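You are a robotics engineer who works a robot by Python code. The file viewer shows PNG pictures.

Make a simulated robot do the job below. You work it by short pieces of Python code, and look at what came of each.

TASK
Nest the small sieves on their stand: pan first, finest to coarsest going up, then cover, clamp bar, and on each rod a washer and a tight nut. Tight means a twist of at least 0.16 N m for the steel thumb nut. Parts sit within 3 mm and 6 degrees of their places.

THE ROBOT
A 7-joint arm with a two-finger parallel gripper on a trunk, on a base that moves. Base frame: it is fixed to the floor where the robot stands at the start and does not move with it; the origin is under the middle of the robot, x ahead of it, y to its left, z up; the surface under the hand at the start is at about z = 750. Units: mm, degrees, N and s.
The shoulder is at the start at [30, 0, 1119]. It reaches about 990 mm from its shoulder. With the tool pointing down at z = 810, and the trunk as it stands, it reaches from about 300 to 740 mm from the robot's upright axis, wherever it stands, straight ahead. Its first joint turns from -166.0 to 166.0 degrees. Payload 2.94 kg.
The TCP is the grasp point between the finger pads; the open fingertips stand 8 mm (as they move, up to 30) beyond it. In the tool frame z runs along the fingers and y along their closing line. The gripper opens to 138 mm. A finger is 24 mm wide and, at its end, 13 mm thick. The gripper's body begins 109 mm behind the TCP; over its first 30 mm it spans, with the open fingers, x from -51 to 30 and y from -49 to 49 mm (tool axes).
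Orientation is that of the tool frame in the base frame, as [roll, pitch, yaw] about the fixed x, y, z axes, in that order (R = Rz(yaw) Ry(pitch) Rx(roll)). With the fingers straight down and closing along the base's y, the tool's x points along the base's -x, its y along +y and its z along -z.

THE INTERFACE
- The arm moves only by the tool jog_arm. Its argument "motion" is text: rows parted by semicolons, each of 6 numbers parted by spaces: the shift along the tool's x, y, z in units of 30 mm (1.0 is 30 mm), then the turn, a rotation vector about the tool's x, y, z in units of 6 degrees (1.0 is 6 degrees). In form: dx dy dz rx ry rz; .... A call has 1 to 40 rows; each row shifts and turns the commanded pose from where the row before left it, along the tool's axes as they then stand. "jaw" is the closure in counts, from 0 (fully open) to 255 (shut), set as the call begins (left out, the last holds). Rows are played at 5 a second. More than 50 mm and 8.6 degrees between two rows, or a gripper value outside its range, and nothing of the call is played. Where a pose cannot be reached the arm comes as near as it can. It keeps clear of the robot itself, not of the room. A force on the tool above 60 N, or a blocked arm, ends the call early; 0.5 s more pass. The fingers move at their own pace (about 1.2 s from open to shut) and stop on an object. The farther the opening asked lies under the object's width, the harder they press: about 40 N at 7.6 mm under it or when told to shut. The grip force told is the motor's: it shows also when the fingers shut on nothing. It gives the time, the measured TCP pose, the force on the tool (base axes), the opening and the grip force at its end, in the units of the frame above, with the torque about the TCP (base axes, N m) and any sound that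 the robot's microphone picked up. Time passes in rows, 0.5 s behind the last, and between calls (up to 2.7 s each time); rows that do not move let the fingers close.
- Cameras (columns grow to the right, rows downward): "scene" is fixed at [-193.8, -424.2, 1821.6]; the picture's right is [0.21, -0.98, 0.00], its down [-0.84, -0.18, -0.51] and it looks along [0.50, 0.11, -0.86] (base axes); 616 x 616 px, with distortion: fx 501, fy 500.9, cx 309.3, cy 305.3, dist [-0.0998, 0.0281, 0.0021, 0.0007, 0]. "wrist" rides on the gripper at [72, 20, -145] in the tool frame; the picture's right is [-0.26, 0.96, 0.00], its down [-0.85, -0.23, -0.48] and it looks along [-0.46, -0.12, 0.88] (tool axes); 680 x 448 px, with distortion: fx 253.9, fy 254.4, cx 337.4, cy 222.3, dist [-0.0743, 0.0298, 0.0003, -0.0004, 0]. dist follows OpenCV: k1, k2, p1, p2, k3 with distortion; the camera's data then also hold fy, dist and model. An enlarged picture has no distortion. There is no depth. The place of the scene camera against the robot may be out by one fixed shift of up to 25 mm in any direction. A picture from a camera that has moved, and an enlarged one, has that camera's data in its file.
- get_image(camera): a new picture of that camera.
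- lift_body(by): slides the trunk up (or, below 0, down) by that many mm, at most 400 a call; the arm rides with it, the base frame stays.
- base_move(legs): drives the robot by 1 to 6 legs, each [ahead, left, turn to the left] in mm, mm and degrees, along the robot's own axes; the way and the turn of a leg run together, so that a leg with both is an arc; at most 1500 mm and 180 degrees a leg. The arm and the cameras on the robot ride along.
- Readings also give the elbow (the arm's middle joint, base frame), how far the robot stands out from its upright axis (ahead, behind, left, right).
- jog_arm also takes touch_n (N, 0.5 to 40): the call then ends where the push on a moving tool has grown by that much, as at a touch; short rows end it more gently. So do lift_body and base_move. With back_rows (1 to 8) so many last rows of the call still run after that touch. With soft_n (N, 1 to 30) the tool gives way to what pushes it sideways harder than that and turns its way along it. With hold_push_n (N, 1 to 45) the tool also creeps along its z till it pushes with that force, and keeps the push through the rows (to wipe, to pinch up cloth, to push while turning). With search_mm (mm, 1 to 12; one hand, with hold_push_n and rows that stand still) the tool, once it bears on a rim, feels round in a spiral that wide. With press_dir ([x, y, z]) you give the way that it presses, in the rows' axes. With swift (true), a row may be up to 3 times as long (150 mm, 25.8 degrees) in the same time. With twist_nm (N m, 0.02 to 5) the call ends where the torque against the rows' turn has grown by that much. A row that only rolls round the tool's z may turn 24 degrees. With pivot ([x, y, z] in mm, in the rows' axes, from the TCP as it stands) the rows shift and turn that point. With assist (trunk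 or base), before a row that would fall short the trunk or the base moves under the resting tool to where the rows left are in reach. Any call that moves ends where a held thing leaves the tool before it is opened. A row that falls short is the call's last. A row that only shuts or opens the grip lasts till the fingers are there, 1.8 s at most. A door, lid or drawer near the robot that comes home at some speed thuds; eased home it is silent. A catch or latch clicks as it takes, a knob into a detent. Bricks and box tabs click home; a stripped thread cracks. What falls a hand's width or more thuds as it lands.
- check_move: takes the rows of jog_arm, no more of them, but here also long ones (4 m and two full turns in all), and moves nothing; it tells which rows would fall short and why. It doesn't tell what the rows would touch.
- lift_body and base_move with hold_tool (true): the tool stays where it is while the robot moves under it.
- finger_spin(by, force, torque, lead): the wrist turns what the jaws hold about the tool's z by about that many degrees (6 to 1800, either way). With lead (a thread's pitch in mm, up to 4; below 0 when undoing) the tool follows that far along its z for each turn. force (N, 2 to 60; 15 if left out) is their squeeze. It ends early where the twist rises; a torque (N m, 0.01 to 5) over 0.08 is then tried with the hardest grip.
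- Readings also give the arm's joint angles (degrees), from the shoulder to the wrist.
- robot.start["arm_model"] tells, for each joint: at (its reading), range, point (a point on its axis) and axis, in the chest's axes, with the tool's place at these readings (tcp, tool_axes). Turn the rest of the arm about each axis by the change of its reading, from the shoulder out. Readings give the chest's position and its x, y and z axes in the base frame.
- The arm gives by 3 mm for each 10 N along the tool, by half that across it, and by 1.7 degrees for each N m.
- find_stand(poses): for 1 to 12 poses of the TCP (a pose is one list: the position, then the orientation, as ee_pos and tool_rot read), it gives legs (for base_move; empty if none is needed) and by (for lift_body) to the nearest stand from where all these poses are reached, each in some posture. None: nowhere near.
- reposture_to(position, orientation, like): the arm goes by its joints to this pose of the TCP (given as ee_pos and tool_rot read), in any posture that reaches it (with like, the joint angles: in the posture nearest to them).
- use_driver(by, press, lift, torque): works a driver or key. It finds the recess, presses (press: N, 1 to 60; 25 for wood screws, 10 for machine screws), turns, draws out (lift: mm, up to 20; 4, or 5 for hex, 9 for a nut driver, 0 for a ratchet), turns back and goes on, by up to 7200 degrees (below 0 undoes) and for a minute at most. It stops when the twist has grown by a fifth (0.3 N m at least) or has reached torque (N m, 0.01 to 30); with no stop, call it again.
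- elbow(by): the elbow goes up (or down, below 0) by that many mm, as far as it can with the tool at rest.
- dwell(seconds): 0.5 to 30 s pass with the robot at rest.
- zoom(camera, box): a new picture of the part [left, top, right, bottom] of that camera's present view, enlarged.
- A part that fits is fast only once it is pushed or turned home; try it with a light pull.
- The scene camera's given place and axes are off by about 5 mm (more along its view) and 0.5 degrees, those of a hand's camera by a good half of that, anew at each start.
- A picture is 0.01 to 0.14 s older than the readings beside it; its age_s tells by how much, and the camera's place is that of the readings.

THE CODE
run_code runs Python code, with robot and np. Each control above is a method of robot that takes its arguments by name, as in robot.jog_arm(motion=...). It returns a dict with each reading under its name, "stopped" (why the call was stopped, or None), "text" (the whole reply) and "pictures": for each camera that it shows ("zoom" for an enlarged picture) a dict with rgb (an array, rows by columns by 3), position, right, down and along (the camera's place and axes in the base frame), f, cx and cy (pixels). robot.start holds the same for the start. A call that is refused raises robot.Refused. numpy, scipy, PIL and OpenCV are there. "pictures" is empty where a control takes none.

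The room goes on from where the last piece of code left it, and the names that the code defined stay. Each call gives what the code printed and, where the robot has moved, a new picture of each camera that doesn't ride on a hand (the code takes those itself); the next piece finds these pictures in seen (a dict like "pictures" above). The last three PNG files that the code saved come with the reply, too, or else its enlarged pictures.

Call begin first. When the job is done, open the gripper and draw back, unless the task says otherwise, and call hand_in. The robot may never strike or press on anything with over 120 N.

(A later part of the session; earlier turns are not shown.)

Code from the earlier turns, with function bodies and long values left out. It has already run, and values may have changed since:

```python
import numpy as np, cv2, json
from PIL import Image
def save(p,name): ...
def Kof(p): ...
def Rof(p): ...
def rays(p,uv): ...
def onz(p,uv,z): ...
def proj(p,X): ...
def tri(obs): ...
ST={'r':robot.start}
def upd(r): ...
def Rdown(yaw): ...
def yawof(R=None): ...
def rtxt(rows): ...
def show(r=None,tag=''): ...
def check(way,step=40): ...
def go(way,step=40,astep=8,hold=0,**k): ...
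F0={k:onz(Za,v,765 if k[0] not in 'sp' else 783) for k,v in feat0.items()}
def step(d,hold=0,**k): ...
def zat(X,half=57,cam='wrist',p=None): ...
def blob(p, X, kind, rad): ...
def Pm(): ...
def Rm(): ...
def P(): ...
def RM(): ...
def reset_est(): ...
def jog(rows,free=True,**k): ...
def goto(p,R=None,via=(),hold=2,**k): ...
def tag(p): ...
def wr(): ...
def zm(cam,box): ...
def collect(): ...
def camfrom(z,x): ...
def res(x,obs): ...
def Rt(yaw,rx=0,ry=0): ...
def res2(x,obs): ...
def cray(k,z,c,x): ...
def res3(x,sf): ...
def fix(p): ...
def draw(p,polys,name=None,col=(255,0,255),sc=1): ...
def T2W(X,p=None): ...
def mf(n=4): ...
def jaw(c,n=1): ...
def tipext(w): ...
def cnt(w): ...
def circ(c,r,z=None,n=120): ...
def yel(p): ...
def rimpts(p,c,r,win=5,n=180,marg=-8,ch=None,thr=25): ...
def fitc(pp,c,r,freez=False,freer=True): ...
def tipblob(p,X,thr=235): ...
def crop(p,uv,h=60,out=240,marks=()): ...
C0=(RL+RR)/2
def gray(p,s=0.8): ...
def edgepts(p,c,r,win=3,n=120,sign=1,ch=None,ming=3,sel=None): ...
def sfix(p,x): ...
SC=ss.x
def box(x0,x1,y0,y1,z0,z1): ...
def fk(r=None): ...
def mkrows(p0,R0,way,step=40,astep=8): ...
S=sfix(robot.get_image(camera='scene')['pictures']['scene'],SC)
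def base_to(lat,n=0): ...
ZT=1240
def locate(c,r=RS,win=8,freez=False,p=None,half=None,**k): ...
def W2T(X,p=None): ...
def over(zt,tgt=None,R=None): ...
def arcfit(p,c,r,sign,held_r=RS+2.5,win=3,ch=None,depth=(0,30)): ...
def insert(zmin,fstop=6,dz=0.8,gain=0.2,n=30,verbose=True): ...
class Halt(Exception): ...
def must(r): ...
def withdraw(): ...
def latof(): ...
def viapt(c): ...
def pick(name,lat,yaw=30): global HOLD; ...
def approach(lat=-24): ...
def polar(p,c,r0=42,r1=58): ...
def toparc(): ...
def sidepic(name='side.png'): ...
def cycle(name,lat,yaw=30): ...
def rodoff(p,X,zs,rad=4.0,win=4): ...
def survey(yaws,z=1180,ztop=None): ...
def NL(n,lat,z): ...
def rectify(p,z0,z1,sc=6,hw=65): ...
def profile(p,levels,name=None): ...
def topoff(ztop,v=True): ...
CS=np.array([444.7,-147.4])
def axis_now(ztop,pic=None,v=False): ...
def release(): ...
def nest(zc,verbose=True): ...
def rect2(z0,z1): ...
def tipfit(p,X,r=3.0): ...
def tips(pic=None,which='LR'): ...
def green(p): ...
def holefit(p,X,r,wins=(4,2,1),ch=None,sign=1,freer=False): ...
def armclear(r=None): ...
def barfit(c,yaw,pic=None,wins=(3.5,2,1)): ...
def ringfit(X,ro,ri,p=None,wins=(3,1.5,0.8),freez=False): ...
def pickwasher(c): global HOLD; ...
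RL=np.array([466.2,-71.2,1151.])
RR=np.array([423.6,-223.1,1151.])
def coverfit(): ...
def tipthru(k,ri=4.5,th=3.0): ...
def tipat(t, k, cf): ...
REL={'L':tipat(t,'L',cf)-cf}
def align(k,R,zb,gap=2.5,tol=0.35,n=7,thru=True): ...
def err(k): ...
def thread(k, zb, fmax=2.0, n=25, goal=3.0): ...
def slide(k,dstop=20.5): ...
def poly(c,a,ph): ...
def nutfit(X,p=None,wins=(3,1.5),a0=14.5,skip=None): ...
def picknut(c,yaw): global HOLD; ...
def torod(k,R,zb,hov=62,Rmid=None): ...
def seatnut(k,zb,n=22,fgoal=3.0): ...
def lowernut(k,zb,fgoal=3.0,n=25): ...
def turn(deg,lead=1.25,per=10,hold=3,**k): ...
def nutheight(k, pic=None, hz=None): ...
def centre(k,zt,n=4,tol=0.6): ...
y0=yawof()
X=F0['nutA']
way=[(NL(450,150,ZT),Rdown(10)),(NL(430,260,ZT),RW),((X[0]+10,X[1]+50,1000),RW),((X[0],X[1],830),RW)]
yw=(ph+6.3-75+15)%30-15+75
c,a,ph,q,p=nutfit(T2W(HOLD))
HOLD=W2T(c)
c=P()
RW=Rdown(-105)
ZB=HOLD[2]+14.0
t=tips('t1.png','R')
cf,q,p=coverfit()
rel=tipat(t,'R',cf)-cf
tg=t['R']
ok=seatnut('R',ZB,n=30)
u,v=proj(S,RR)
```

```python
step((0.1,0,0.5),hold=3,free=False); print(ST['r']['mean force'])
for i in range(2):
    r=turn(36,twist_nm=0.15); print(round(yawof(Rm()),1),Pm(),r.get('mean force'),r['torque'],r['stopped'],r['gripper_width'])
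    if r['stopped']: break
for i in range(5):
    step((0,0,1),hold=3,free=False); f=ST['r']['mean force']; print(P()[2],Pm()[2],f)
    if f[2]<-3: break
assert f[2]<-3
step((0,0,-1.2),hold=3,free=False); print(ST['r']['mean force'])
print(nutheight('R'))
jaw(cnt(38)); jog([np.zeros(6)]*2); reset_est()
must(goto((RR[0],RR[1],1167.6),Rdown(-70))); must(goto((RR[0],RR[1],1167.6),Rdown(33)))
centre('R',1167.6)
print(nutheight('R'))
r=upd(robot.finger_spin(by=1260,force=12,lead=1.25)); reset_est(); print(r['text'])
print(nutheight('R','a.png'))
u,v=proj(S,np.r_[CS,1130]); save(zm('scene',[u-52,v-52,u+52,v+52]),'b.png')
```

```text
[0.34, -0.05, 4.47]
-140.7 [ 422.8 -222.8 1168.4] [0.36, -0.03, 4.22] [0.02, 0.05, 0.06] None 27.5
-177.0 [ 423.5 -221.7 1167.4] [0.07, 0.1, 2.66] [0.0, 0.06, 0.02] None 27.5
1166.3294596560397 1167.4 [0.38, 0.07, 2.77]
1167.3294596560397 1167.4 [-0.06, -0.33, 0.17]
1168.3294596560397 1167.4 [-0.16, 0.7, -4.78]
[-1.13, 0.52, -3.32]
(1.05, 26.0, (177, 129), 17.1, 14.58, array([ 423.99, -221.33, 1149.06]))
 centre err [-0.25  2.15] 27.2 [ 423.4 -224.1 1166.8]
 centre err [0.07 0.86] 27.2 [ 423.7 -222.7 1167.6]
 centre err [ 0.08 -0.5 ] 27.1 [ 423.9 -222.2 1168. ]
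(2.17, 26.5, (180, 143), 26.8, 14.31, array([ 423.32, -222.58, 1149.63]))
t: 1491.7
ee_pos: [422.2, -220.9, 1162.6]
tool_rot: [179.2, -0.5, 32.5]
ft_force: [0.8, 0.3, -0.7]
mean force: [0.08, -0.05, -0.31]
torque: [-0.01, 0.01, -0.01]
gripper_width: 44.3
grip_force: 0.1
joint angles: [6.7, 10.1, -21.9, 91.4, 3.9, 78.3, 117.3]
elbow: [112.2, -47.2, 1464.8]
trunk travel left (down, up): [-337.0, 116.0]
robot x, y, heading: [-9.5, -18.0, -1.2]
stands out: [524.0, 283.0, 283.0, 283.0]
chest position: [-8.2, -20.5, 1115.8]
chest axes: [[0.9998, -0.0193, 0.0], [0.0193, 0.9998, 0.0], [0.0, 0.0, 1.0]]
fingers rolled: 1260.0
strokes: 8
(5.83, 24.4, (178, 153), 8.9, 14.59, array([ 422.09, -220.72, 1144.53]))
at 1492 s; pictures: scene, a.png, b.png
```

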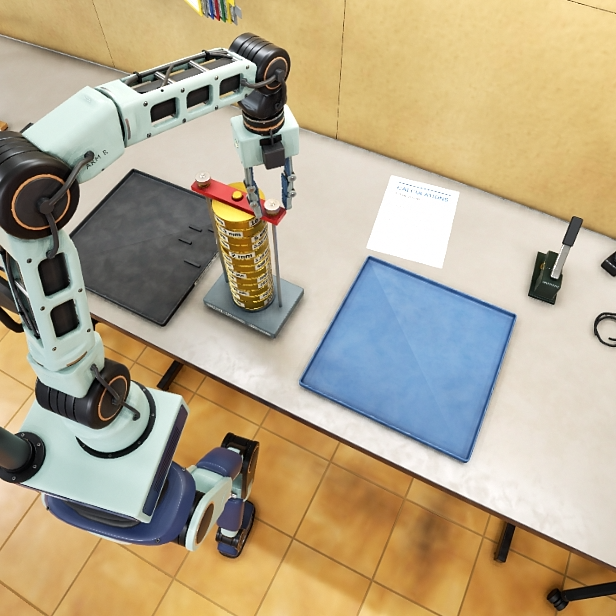

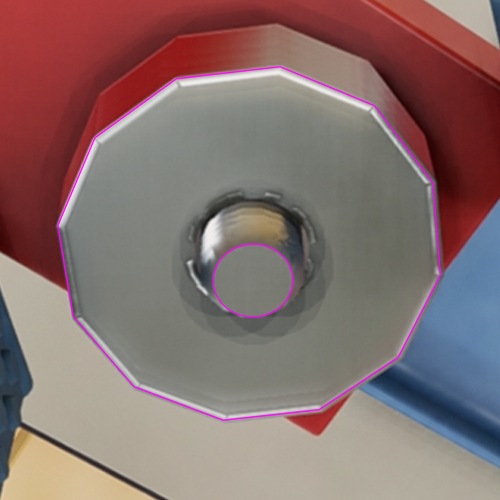

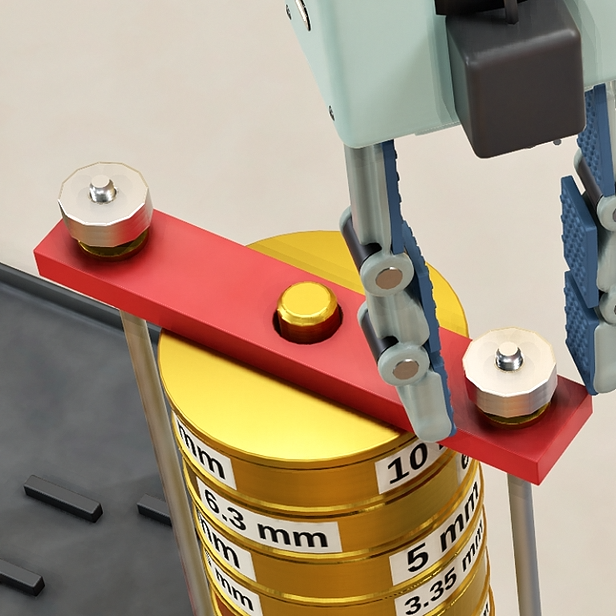

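```python
def unwind(k,zt,yaw=40):
    X=RL if k=='L' else RR; y0=yawof()
    j7=ST['r']['joint angles'][6]
    if y0>0 and j7>60: y0-=360
    n=max(1,int(np.ceil(abs(yaw-y0)/100)))
    must(go([((X[0],X[1],zt),Rdown(y0+(yaw-y0)*(i+1)/n)) for i in range(n)],hold=2))
def hop(k,zt,yaw=40):
    X=RL if k=='L' else RR
    must(goto(np.r_[P()[:2],1205],None,step=10,touch_n=4,hold=0)); unwind(k,1205,yaw)
    must(goto((X[0],X[1],zt),Rdown(yaw),step=5,touch_n=3)); centre(k,zt)
def tail(r): return [l for l in r['text'].split('\n') if not any(l.startswith(s) for s in('joint','elbow','trunk','robot x','stands','chest'))]
unwind('R',1162.8,35); centre('R',1162.8)
r=upd(robot.finger_spin(by=360,force=10,lead=1.25)); reset_est(); print(tail(r)); print(nutheight('R'))
hop('L',1163.0,40); print(nutheight('L'))
r=upd(robot.finger_spin(by=430,force=10,lead=1.25)); reset_est(); print(tail(r)); print(nutheight('L','a.png'))
u,v=proj(S,np.r_[CS,1130]); save(zm('scene',[u-52,v-52,u+52,v+52]),'b.png')
```

```text
centre err [-0.54  2.15] 19.3 [ 423.4 -222.3 1161. ]
 centre err [-0.3   1.02] 19.4 [ 423.2 -223.1 1163.7]
 centre err [-0.    0.12] 19.6 [ 423.7 -222.1 1162. ]
['t: 1526.8', 'ee_pos: [423.5, -222.8, 1160.6]', 'tool_rot: [-179.9, -0.3, 117.6]', 'ft_force: [0.8, 0.2, 0.1]', 'mean force: [-0.01, 0.21, 0.07]', 'torque: [-0.01, -0.02, -0.02]', 'gripper_width: 43.7', 'grip_force: 0.0', 'fingers rolled: 159.0', 'strokes: 5', 'stopped: it turns too hard, or the strokes slip, at about 0.74 N m']
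(6.77, 8.0, (180, 132), 19.2, 14.64, array([ 422.99, -223.51, 1142.53]))
 centre err [ 0.5  -0.51] 20.3 [ 466.6  -71.3 1162.2]
 centre err [ 0.47 -0.52] 19.3 [ 466.6  -71.3 1162.4]
 centre err [-0.44 -0.8 ] 19.6 [ 467.4  -71.9 1162.9]
 centre err [-0.75  0.28] 19.1 [ 467.7  -71.4 1162.3]
(5.38, 9.7, (180, 100), 19.9, 14.41, array([ 466.69,  -72.55, 1144.81]))
['t: 1573.4', 'ee_pos: [464.9, -71.2, 1159.8]', 'tool_rot: [-179.9, 0.0, -83.9]', 'ft_force: [-0.4, -0.1, 0.7]', 'mean force: [0.02, -0.03, -0.11]', 'torque: [0.02, 0.0, 0.0]', 'gripper_width: 41.6', 'grip_force: 0.1', 'fingers rolled: 289.0', 'strokes: 6', 'stopped: it turns too hard, or the strokes slip, at about 0.77 N m']
(6.36, 29.6, (180, 125), 10.4, 14.88, array([ 465.41,  -70.67, 1141.73]))
at 1573 s; pictures: scene, a.png, b.png
```

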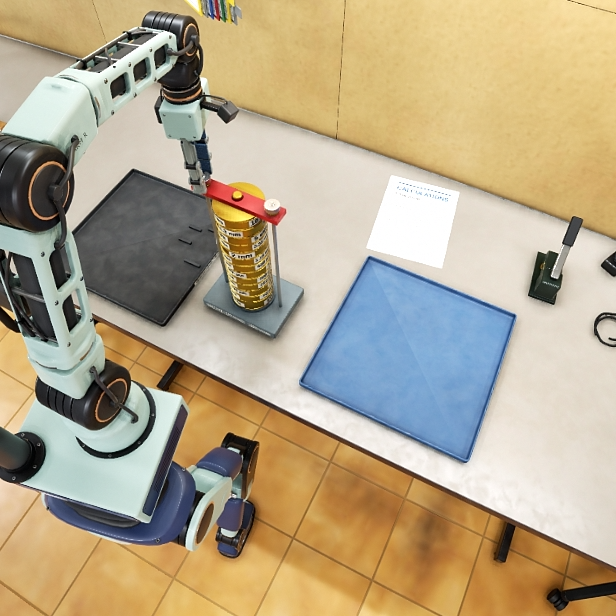

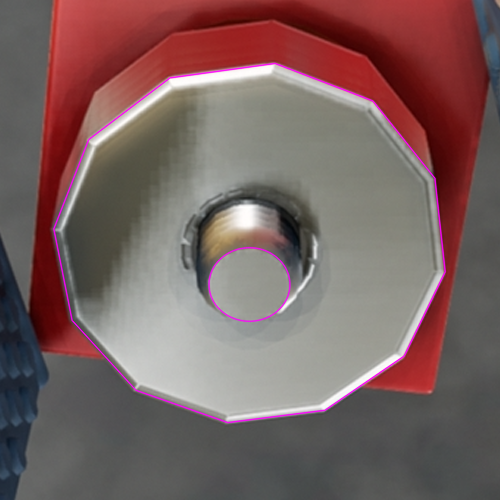

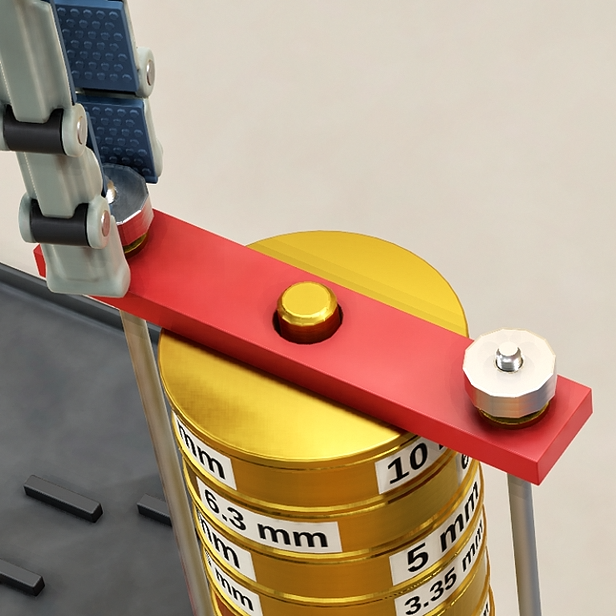

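```python
print(yawof(),ST['r']['joint angles'])
must(goto(np.r_[P()[:2],1205],None,step=10,touch_n=4,hold=0)); must(goto(np.r_[P()[:2],ZT],None))
Rv=Rt(-90,0,-50)
way=[(NL(469,150,ZT),Rdown(0)),(NL(440,220,ZT),Rdown(-90)),(NL(430,220,1180),Rt(-90,0,-25)),(NL(420,180,1098),Rv)]
t=check(way); print(t); assert t.startswith('every')
must(go(way,hold=2,jaw=cnt(120))); w=wr(); print(w['position']); save(w,'c.png')
a=zat(RL-[0,0,18],p=w); b=zat(RR-[0,0,18],p=w)
Image.fromarray(cv2.resize(np.vstack([a['rgb'][::-1,::-1],b['rgb'][::-1,::-1]]),None,fx=1.5,fy=1.5,interpolation=cv2.INTER_CUBIC)).save('a.png')
```

```text
96.10000000000001 [11.3, 10.0, 6.8, 91.1, -1.2, 78.8, -101.5]
every row is in reach
[ 469.55  213.94 1136.57]
at 1584 s; pictures: scene, c.png, a.png
```

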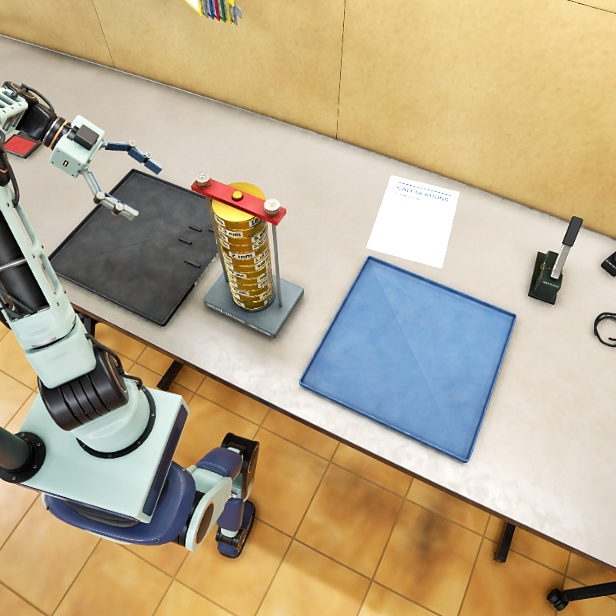

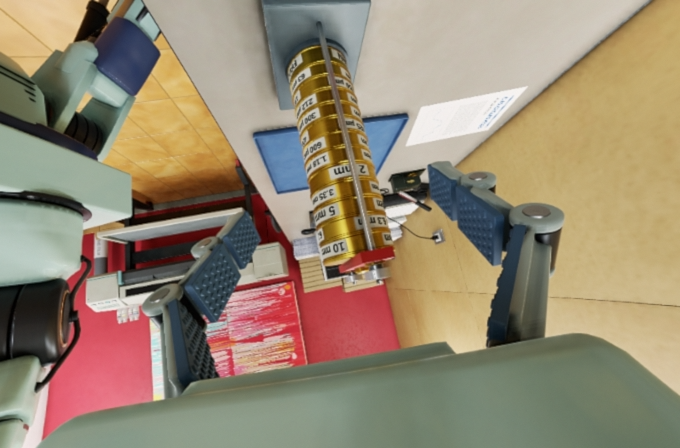

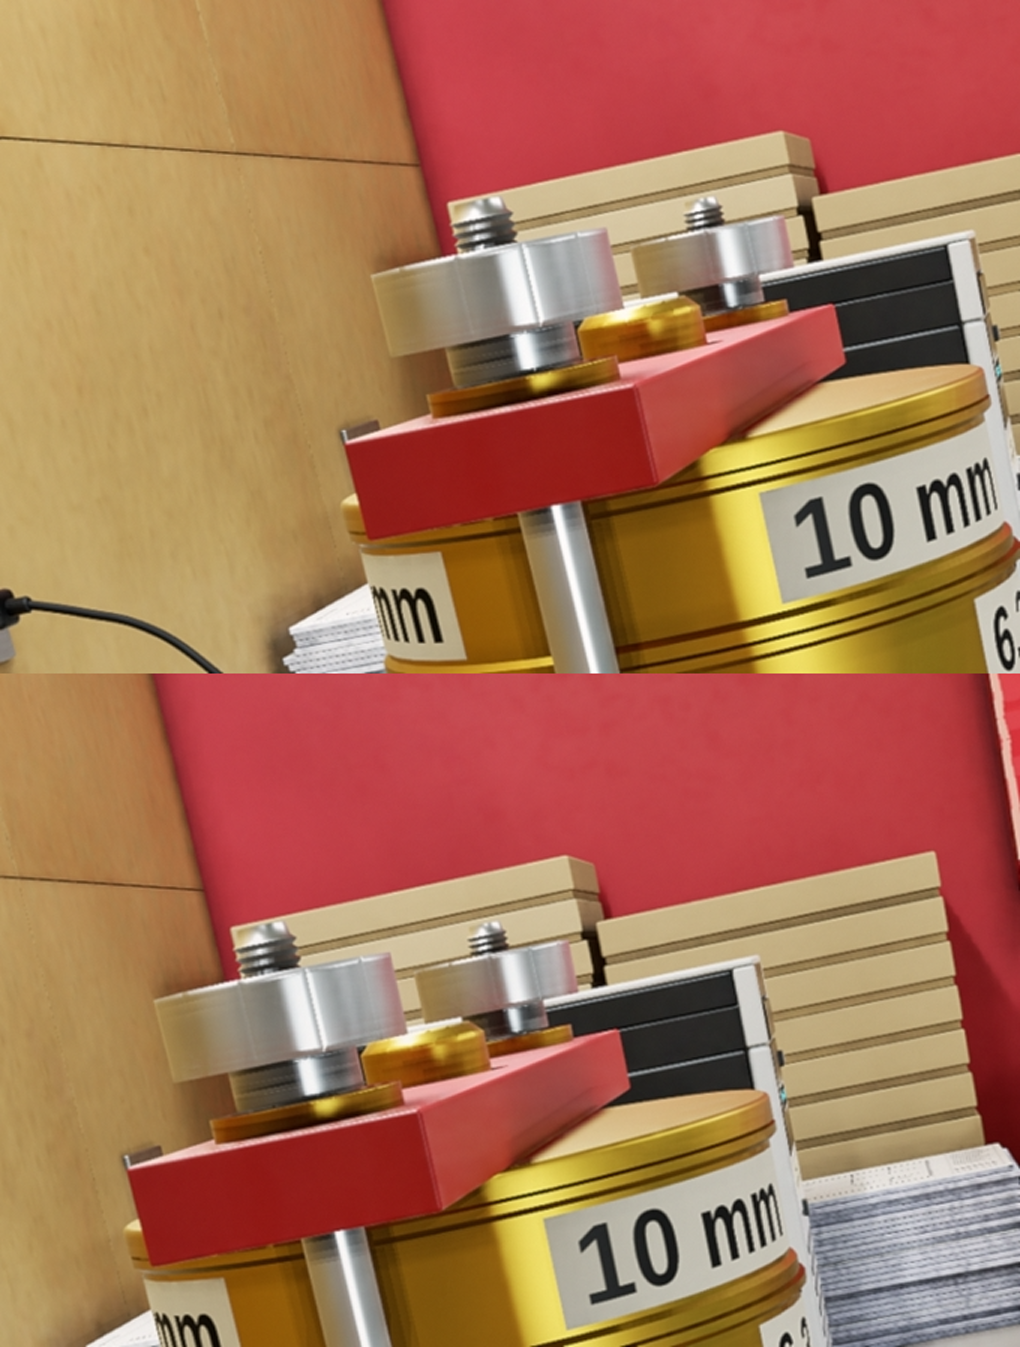

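```python
way=[(NL(430,220,1180),Rt(-90,0,-25)),(NL(440,220,ZT),Rdown(-90)),(NL(469,150,ZT),Rdown(0)),((RL[0],RL[1],ZT),Rdown(36))]
must(go(way,hold=2,jaw=cnt(40)))
def tz(n=4):
    return float(np.mean([jog([np.zeros(6)],free=False)['torque'][2] for i in range(n)]))
def verify(k,ph0):
    yaw=ph0+6.5+30*round((40-ph0-6.5)/30); X=RL if k=='L' else RR
    must(goto((X[0],X[1],1205),Rdown(yaw))); must(goto((X[0],X[1],1162.5),Rdown(yaw),step=5,touch_n=3)); centre(k,1162.5)
    b=nutheight(k); print('before',b[:3])
    jaw(cnt(22)); r=jog([np.zeros(6)]*3,free=False); print('grip',r['gripper_width'],r['grip_force'],r['mean force'],'tz',round(tz(),3))
    tot=0
    for i in range(16):
        r=turn(0.4,lead=0,hold=2); tot+=0.4; T=tz(3); print(' turned %.1f twist %.3f'%(tot,T),r['mean force'],r['stopped'])
        if T>0.27: break
    for i in range(16):
        if T<0.1: break
        turn(-0.3,lead=0,hold=2); T=tz(2)
    print('eased to',round(T,3))
    jaw(cnt(42)); jog([np.zeros(6)]*2); a=nutheight(k); print('after',a[:3]); reset_est()
    must(goto(np.r_[P()[:2],1205],None,step=10,touch_n=4))
verify('L',29.6); verify('R',8.0)
```

```text
centre err [ 0.5 -0.3] 19.9 [ 466.3  -72.5 1160.9]
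before (6.18, 29.4, (180, 120))
grip 29.4 39.2 [2.62, -1.78, 0.02] tz 0.022
 turned 0.4 twist 0.233 [0.08, -0.72, 0.12] None
 turned 0.8 twist 0.353 [0.52, -2.03, 0.68] None
eased to 0.025
after (6.28, 29.3, (180, 129))
 centre err [0.39 1.33] 18.5 [ 422.3 -222.7 1161.6]
 centre err [-0.69  1.01] 18.7 [ 423.8 -222.6 1163.9]
 centre err [ 0.55 -0.32] 19.3 [ 423.3 -221.9 1163.4]
 centre err [-0.48 -0.5 ] 18.7 [ 424.  -221.1 1161.7]
before (6.82, 8.1, (180, 108))
grip 29.6 38.6 [-0.02, 0.02, -0.22] tz -0.02
 turned 0.4 twist 0.013 [0.71, 0.13, 0.12] None
 turned 0.8 twist 0.080 [0.07, -0.05, 2.66] None
 turned 1.2 twist 0.123 [0.24, 0.04, 0.12] None
 turned 1.6 twist 0.093 [1.35, -1.77, 0.04] None
 turned 2.0 twist 0.063 [0.91, -2.82, 0.06] None
 turned 2.4 twist 0.053 [0.48, -2.35, -0.1] None
 turned 2.8 twist 0.050 [0.2, -1.04, 2.71] None
 turned 3.2 twist 0.040 [0.08, -1.25, 3.01] None
 turned 3.6 twist 0.047 [0.7, -0.68, 2.66] None
 turned 4.0 twist 0.027 [1.44, -0.84, 1.33] None
 turned 4.4 twist 0.050 [2.95, -0.11, 0.5] None
 turned 4.8 twist -0.013 [2.45, -0.18, 0.42] None
 turned 5.2 twist 0.013 [0.96, 0.06, 2.61] None
 turned 5.6 twist -0.003 [0.44, -0.38, 0.65] None
 turned 6.0 twist 0.013 [-0.14, -0.1, 0.19] None
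 turned 6.4 twist -0.047 [2.0, 0.39, 2.7] None
eased to -0.047
after (6.68, 8.0, (180, 108))
at 1642 s; pictures: scene, 2078_zoom.png, 2080_zoom.png, 2154_zoom.png
```

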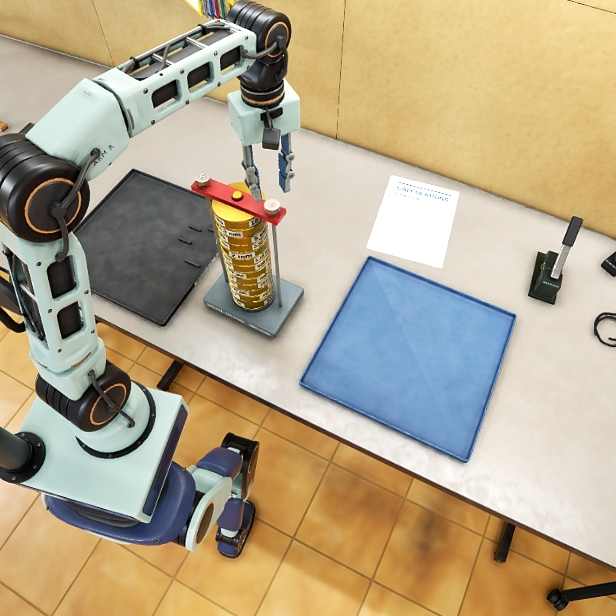

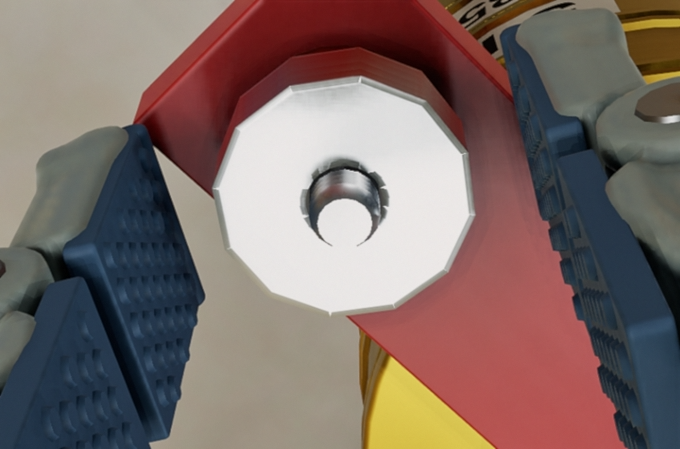

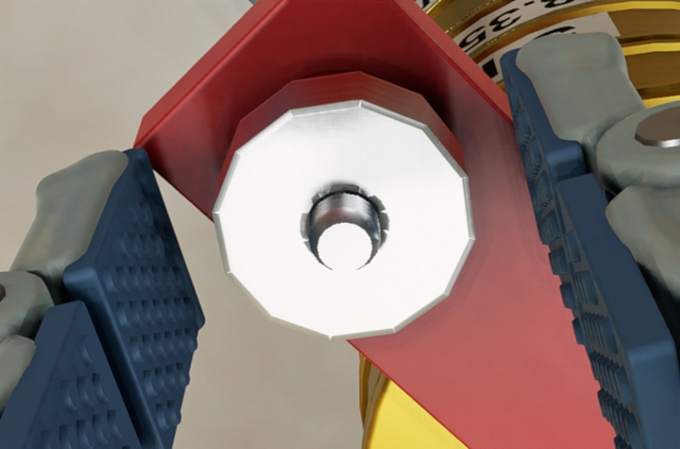

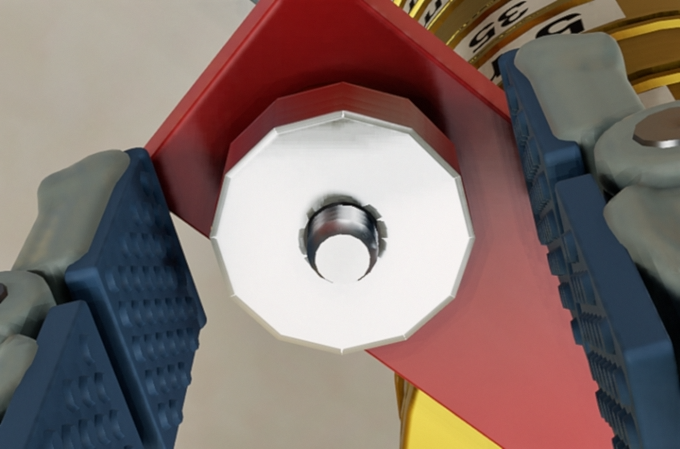

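```python
k='R'; yaw=38.0
must(goto((RR[0],RR[1],1162.5),Rdown(yaw),step=5,touch_n=3)); centre(k,1162.5)
b=nutheight(k); print('before',b[:3])
jaw(cnt(22)); r=jog([np.zeros(6)]*3,free=False); print('grip',r['gripper_width'],r['grip_force'],r['mean force'],'tz',round(tz(),3))
tot=0; T=0
for i in range(60):
    d=1.2 if T<0.1 else 0.5
    r=turn(d,lead=0,hold=2); tot+=d; T=tz(2); print(' turned %.1f twist %.3f'%(tot,T),r['mean force'],r['gripper_width'],r['stopped'])
    if T>0.27: break
print('held twist',round(tz(8),3), nutheight(k)[:3])
for i in range(20):
    if T<0.1: break
    turn(-0.3,lead=0,hold=2); T=tz(2)
print('eased to',round(T,3))
jaw(cnt(42)); jog([np.zeros(6)]*2); a=nutheight(k,'a.png'); print('after',a[:3]); reset_est()
must(goto(np.r_[P()[:2],1205],None,step=10,touch_n=4))
```

```text
centre err [-1.21  1.94] 19.3 [ 425.  -222.9 1163.2]
 centre err [-1.15 -0.06] 20.6 [ 424.3 -221.5 1162.6]
 centre err [-0.03  0.11] 19.4 [ 422.4 -222.5 1163.6]
before (6.79, 8.0, (180, 129))
grip 28.7 30.2 [-0.83, 0.61, -1.85] tz -0.307
 turned 1.2 twist -0.025 [-1.48, 0.15, -3.9] 28.7 None
 turned 2.4 twist -0.040 [-1.86, 1.03, -5.61] 28.7 None
 turned 3.6 twist -0.085 [-2.56, 1.48, -6.21] 28.2 None
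 turned 4.8 twist -0.130 [-1.28, -0.35, -5.97] 28.2 None
 turned 6.0 twist 0.010 [-1.11, 0.33, -5.89] 28.1 None
 turned 7.2 twist 0.125 [-1.71, 0.56, -3.53] 28.1 None
 turned 7.7 twist 0.160 [-1.48, 0.77, -3.24] 28.1 None
 turned 8.2 twist 0.230 [-1.29, 0.7, -3.47] 27.4 None
 turned 8.7 twist 0.265 [0.16, 0.72, -6.2] 27.4 None
 turned 9.2 twist 0.335 [1.13, 1.03, -5.78] 27.4 None
held twist 0.318 (6.91, 7.9, (179, 119))
eased to 0.03
after (6.96, 8.0, (180, 129))
at 1671 s; pictures: scene, a.png
```

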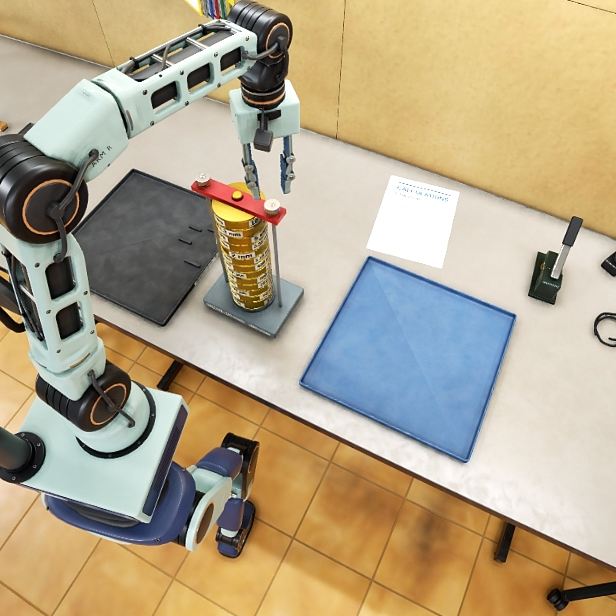

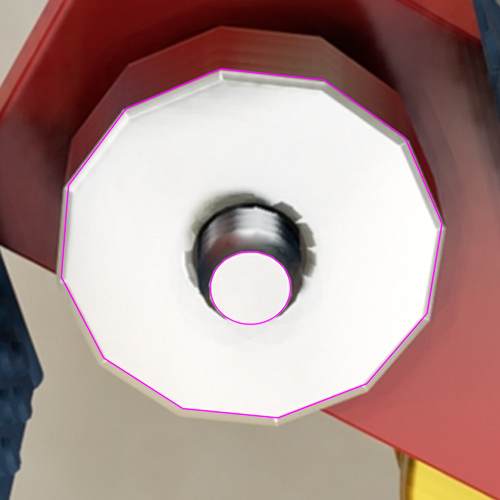

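```python
must(goto((RR[0],RR[1],ZT),Rdown(0)))
Rv=Rt(-90,0,-35)
way=[(NL(469,100,ZT),Rdown(-45)),(NL(469,220,ZT),Rdown(-90)),(NL(469,220,1120),Rdown(-90)),(NL(469,190,1070),Rv)]
t=check(way); assert t.startswith('every'),t
must(go(way,hold=2,jaw=0))
side=np.vstack([rect2(975,1160),rect2(790,975)])[:,::-1]
way=[(NL(469,240,1120),Rdown(-90)),(NL(420,300,1120),Rdown(-15)),(NL(340,300,1080),Rdown(-15))]
t=check(way); assert t.startswith('every'),t
must(go(way,hold=3)); show(); print(armclear())
ims=[]
for z0,z1 in((975,1160),(790,975)):
    u,v=proj(S,np.r_[C0[:2],(z0+z1)/2]); p=sfix(zm('scene',[u-62,v-62,u+62,v+62]),SC)
    im,U,Zz,n,L=rectify(p,z0,z1,sc=4)
    d=np.mean([rodoff(p,X,np.linspace(max(z0,800),min(z1,1100),40))[1] for X in(RR,)])
    for s in(-1,1): im[:,int(round((d+s*52.1+65)*4))]=(255,0,255)
    ims.append(im)
Image.fromarray(np.hstack([side,np.vstack(ims)[:,::-1]])).save('a.png')
save(zm('scene',[165,160,345,345]),'b.png')
```

```text
t 1681.0 pos [407.1, 198.2, 1081.5] rot [179.9, 0.1, 165.3] F [-0.3, -0.3, 0.4] T [0.0, 0.01, 0.02] w 138.0 g 0.0 stop None
287
at 1681 s; pictures: scene, a.png, b.png
```

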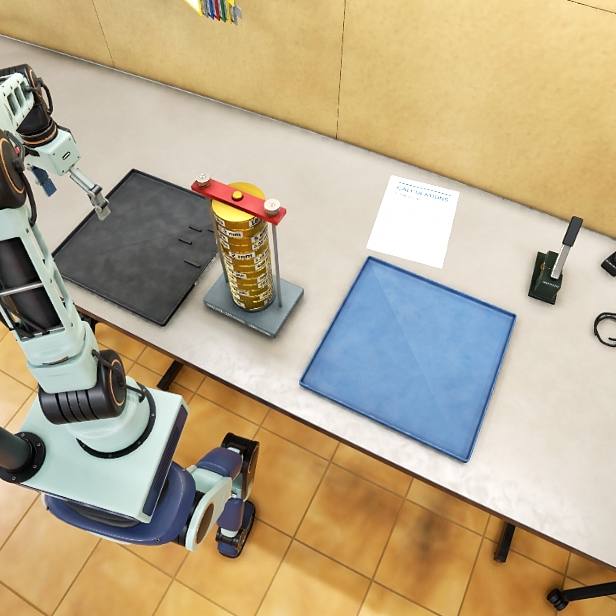

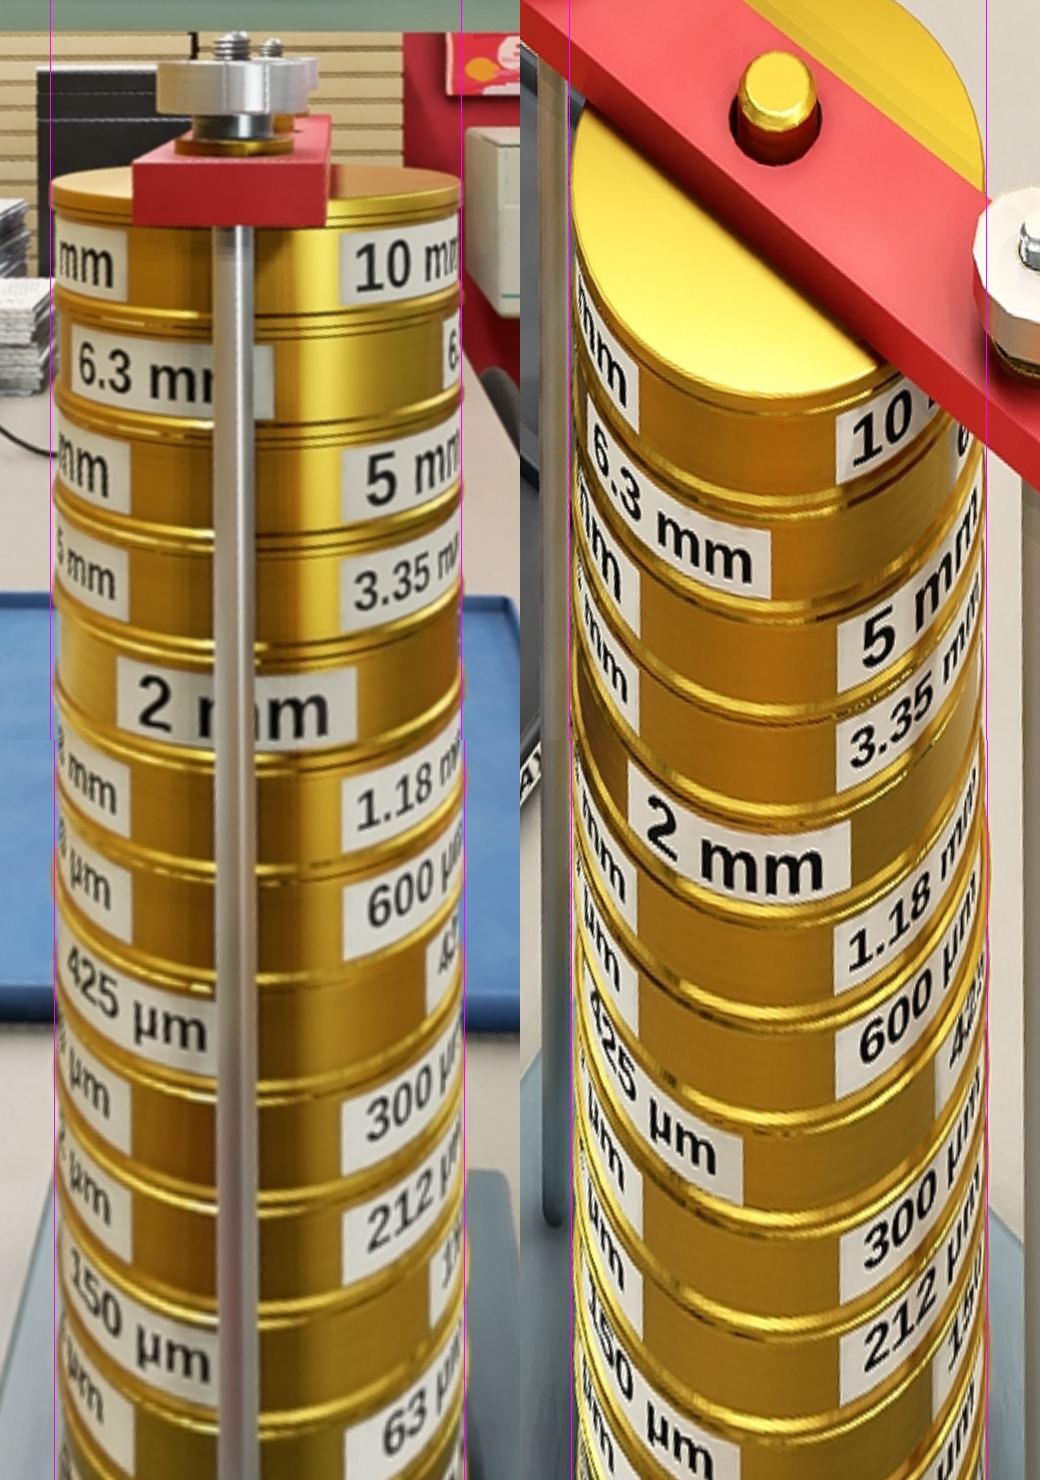

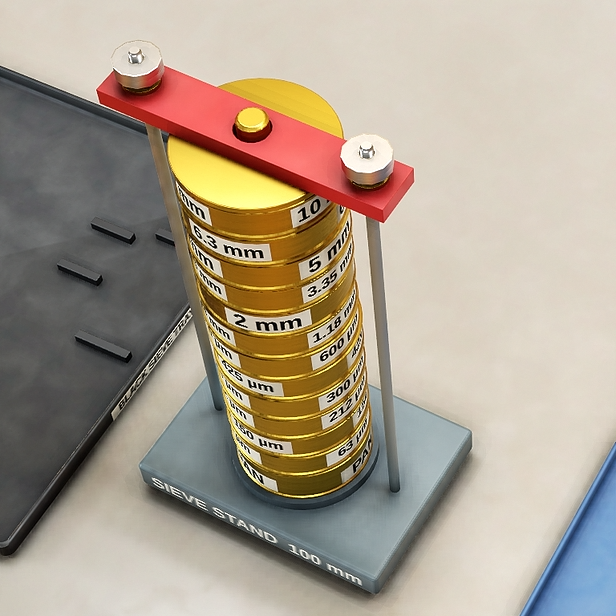

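Request:
hand_in()

```text
Handed in.
```

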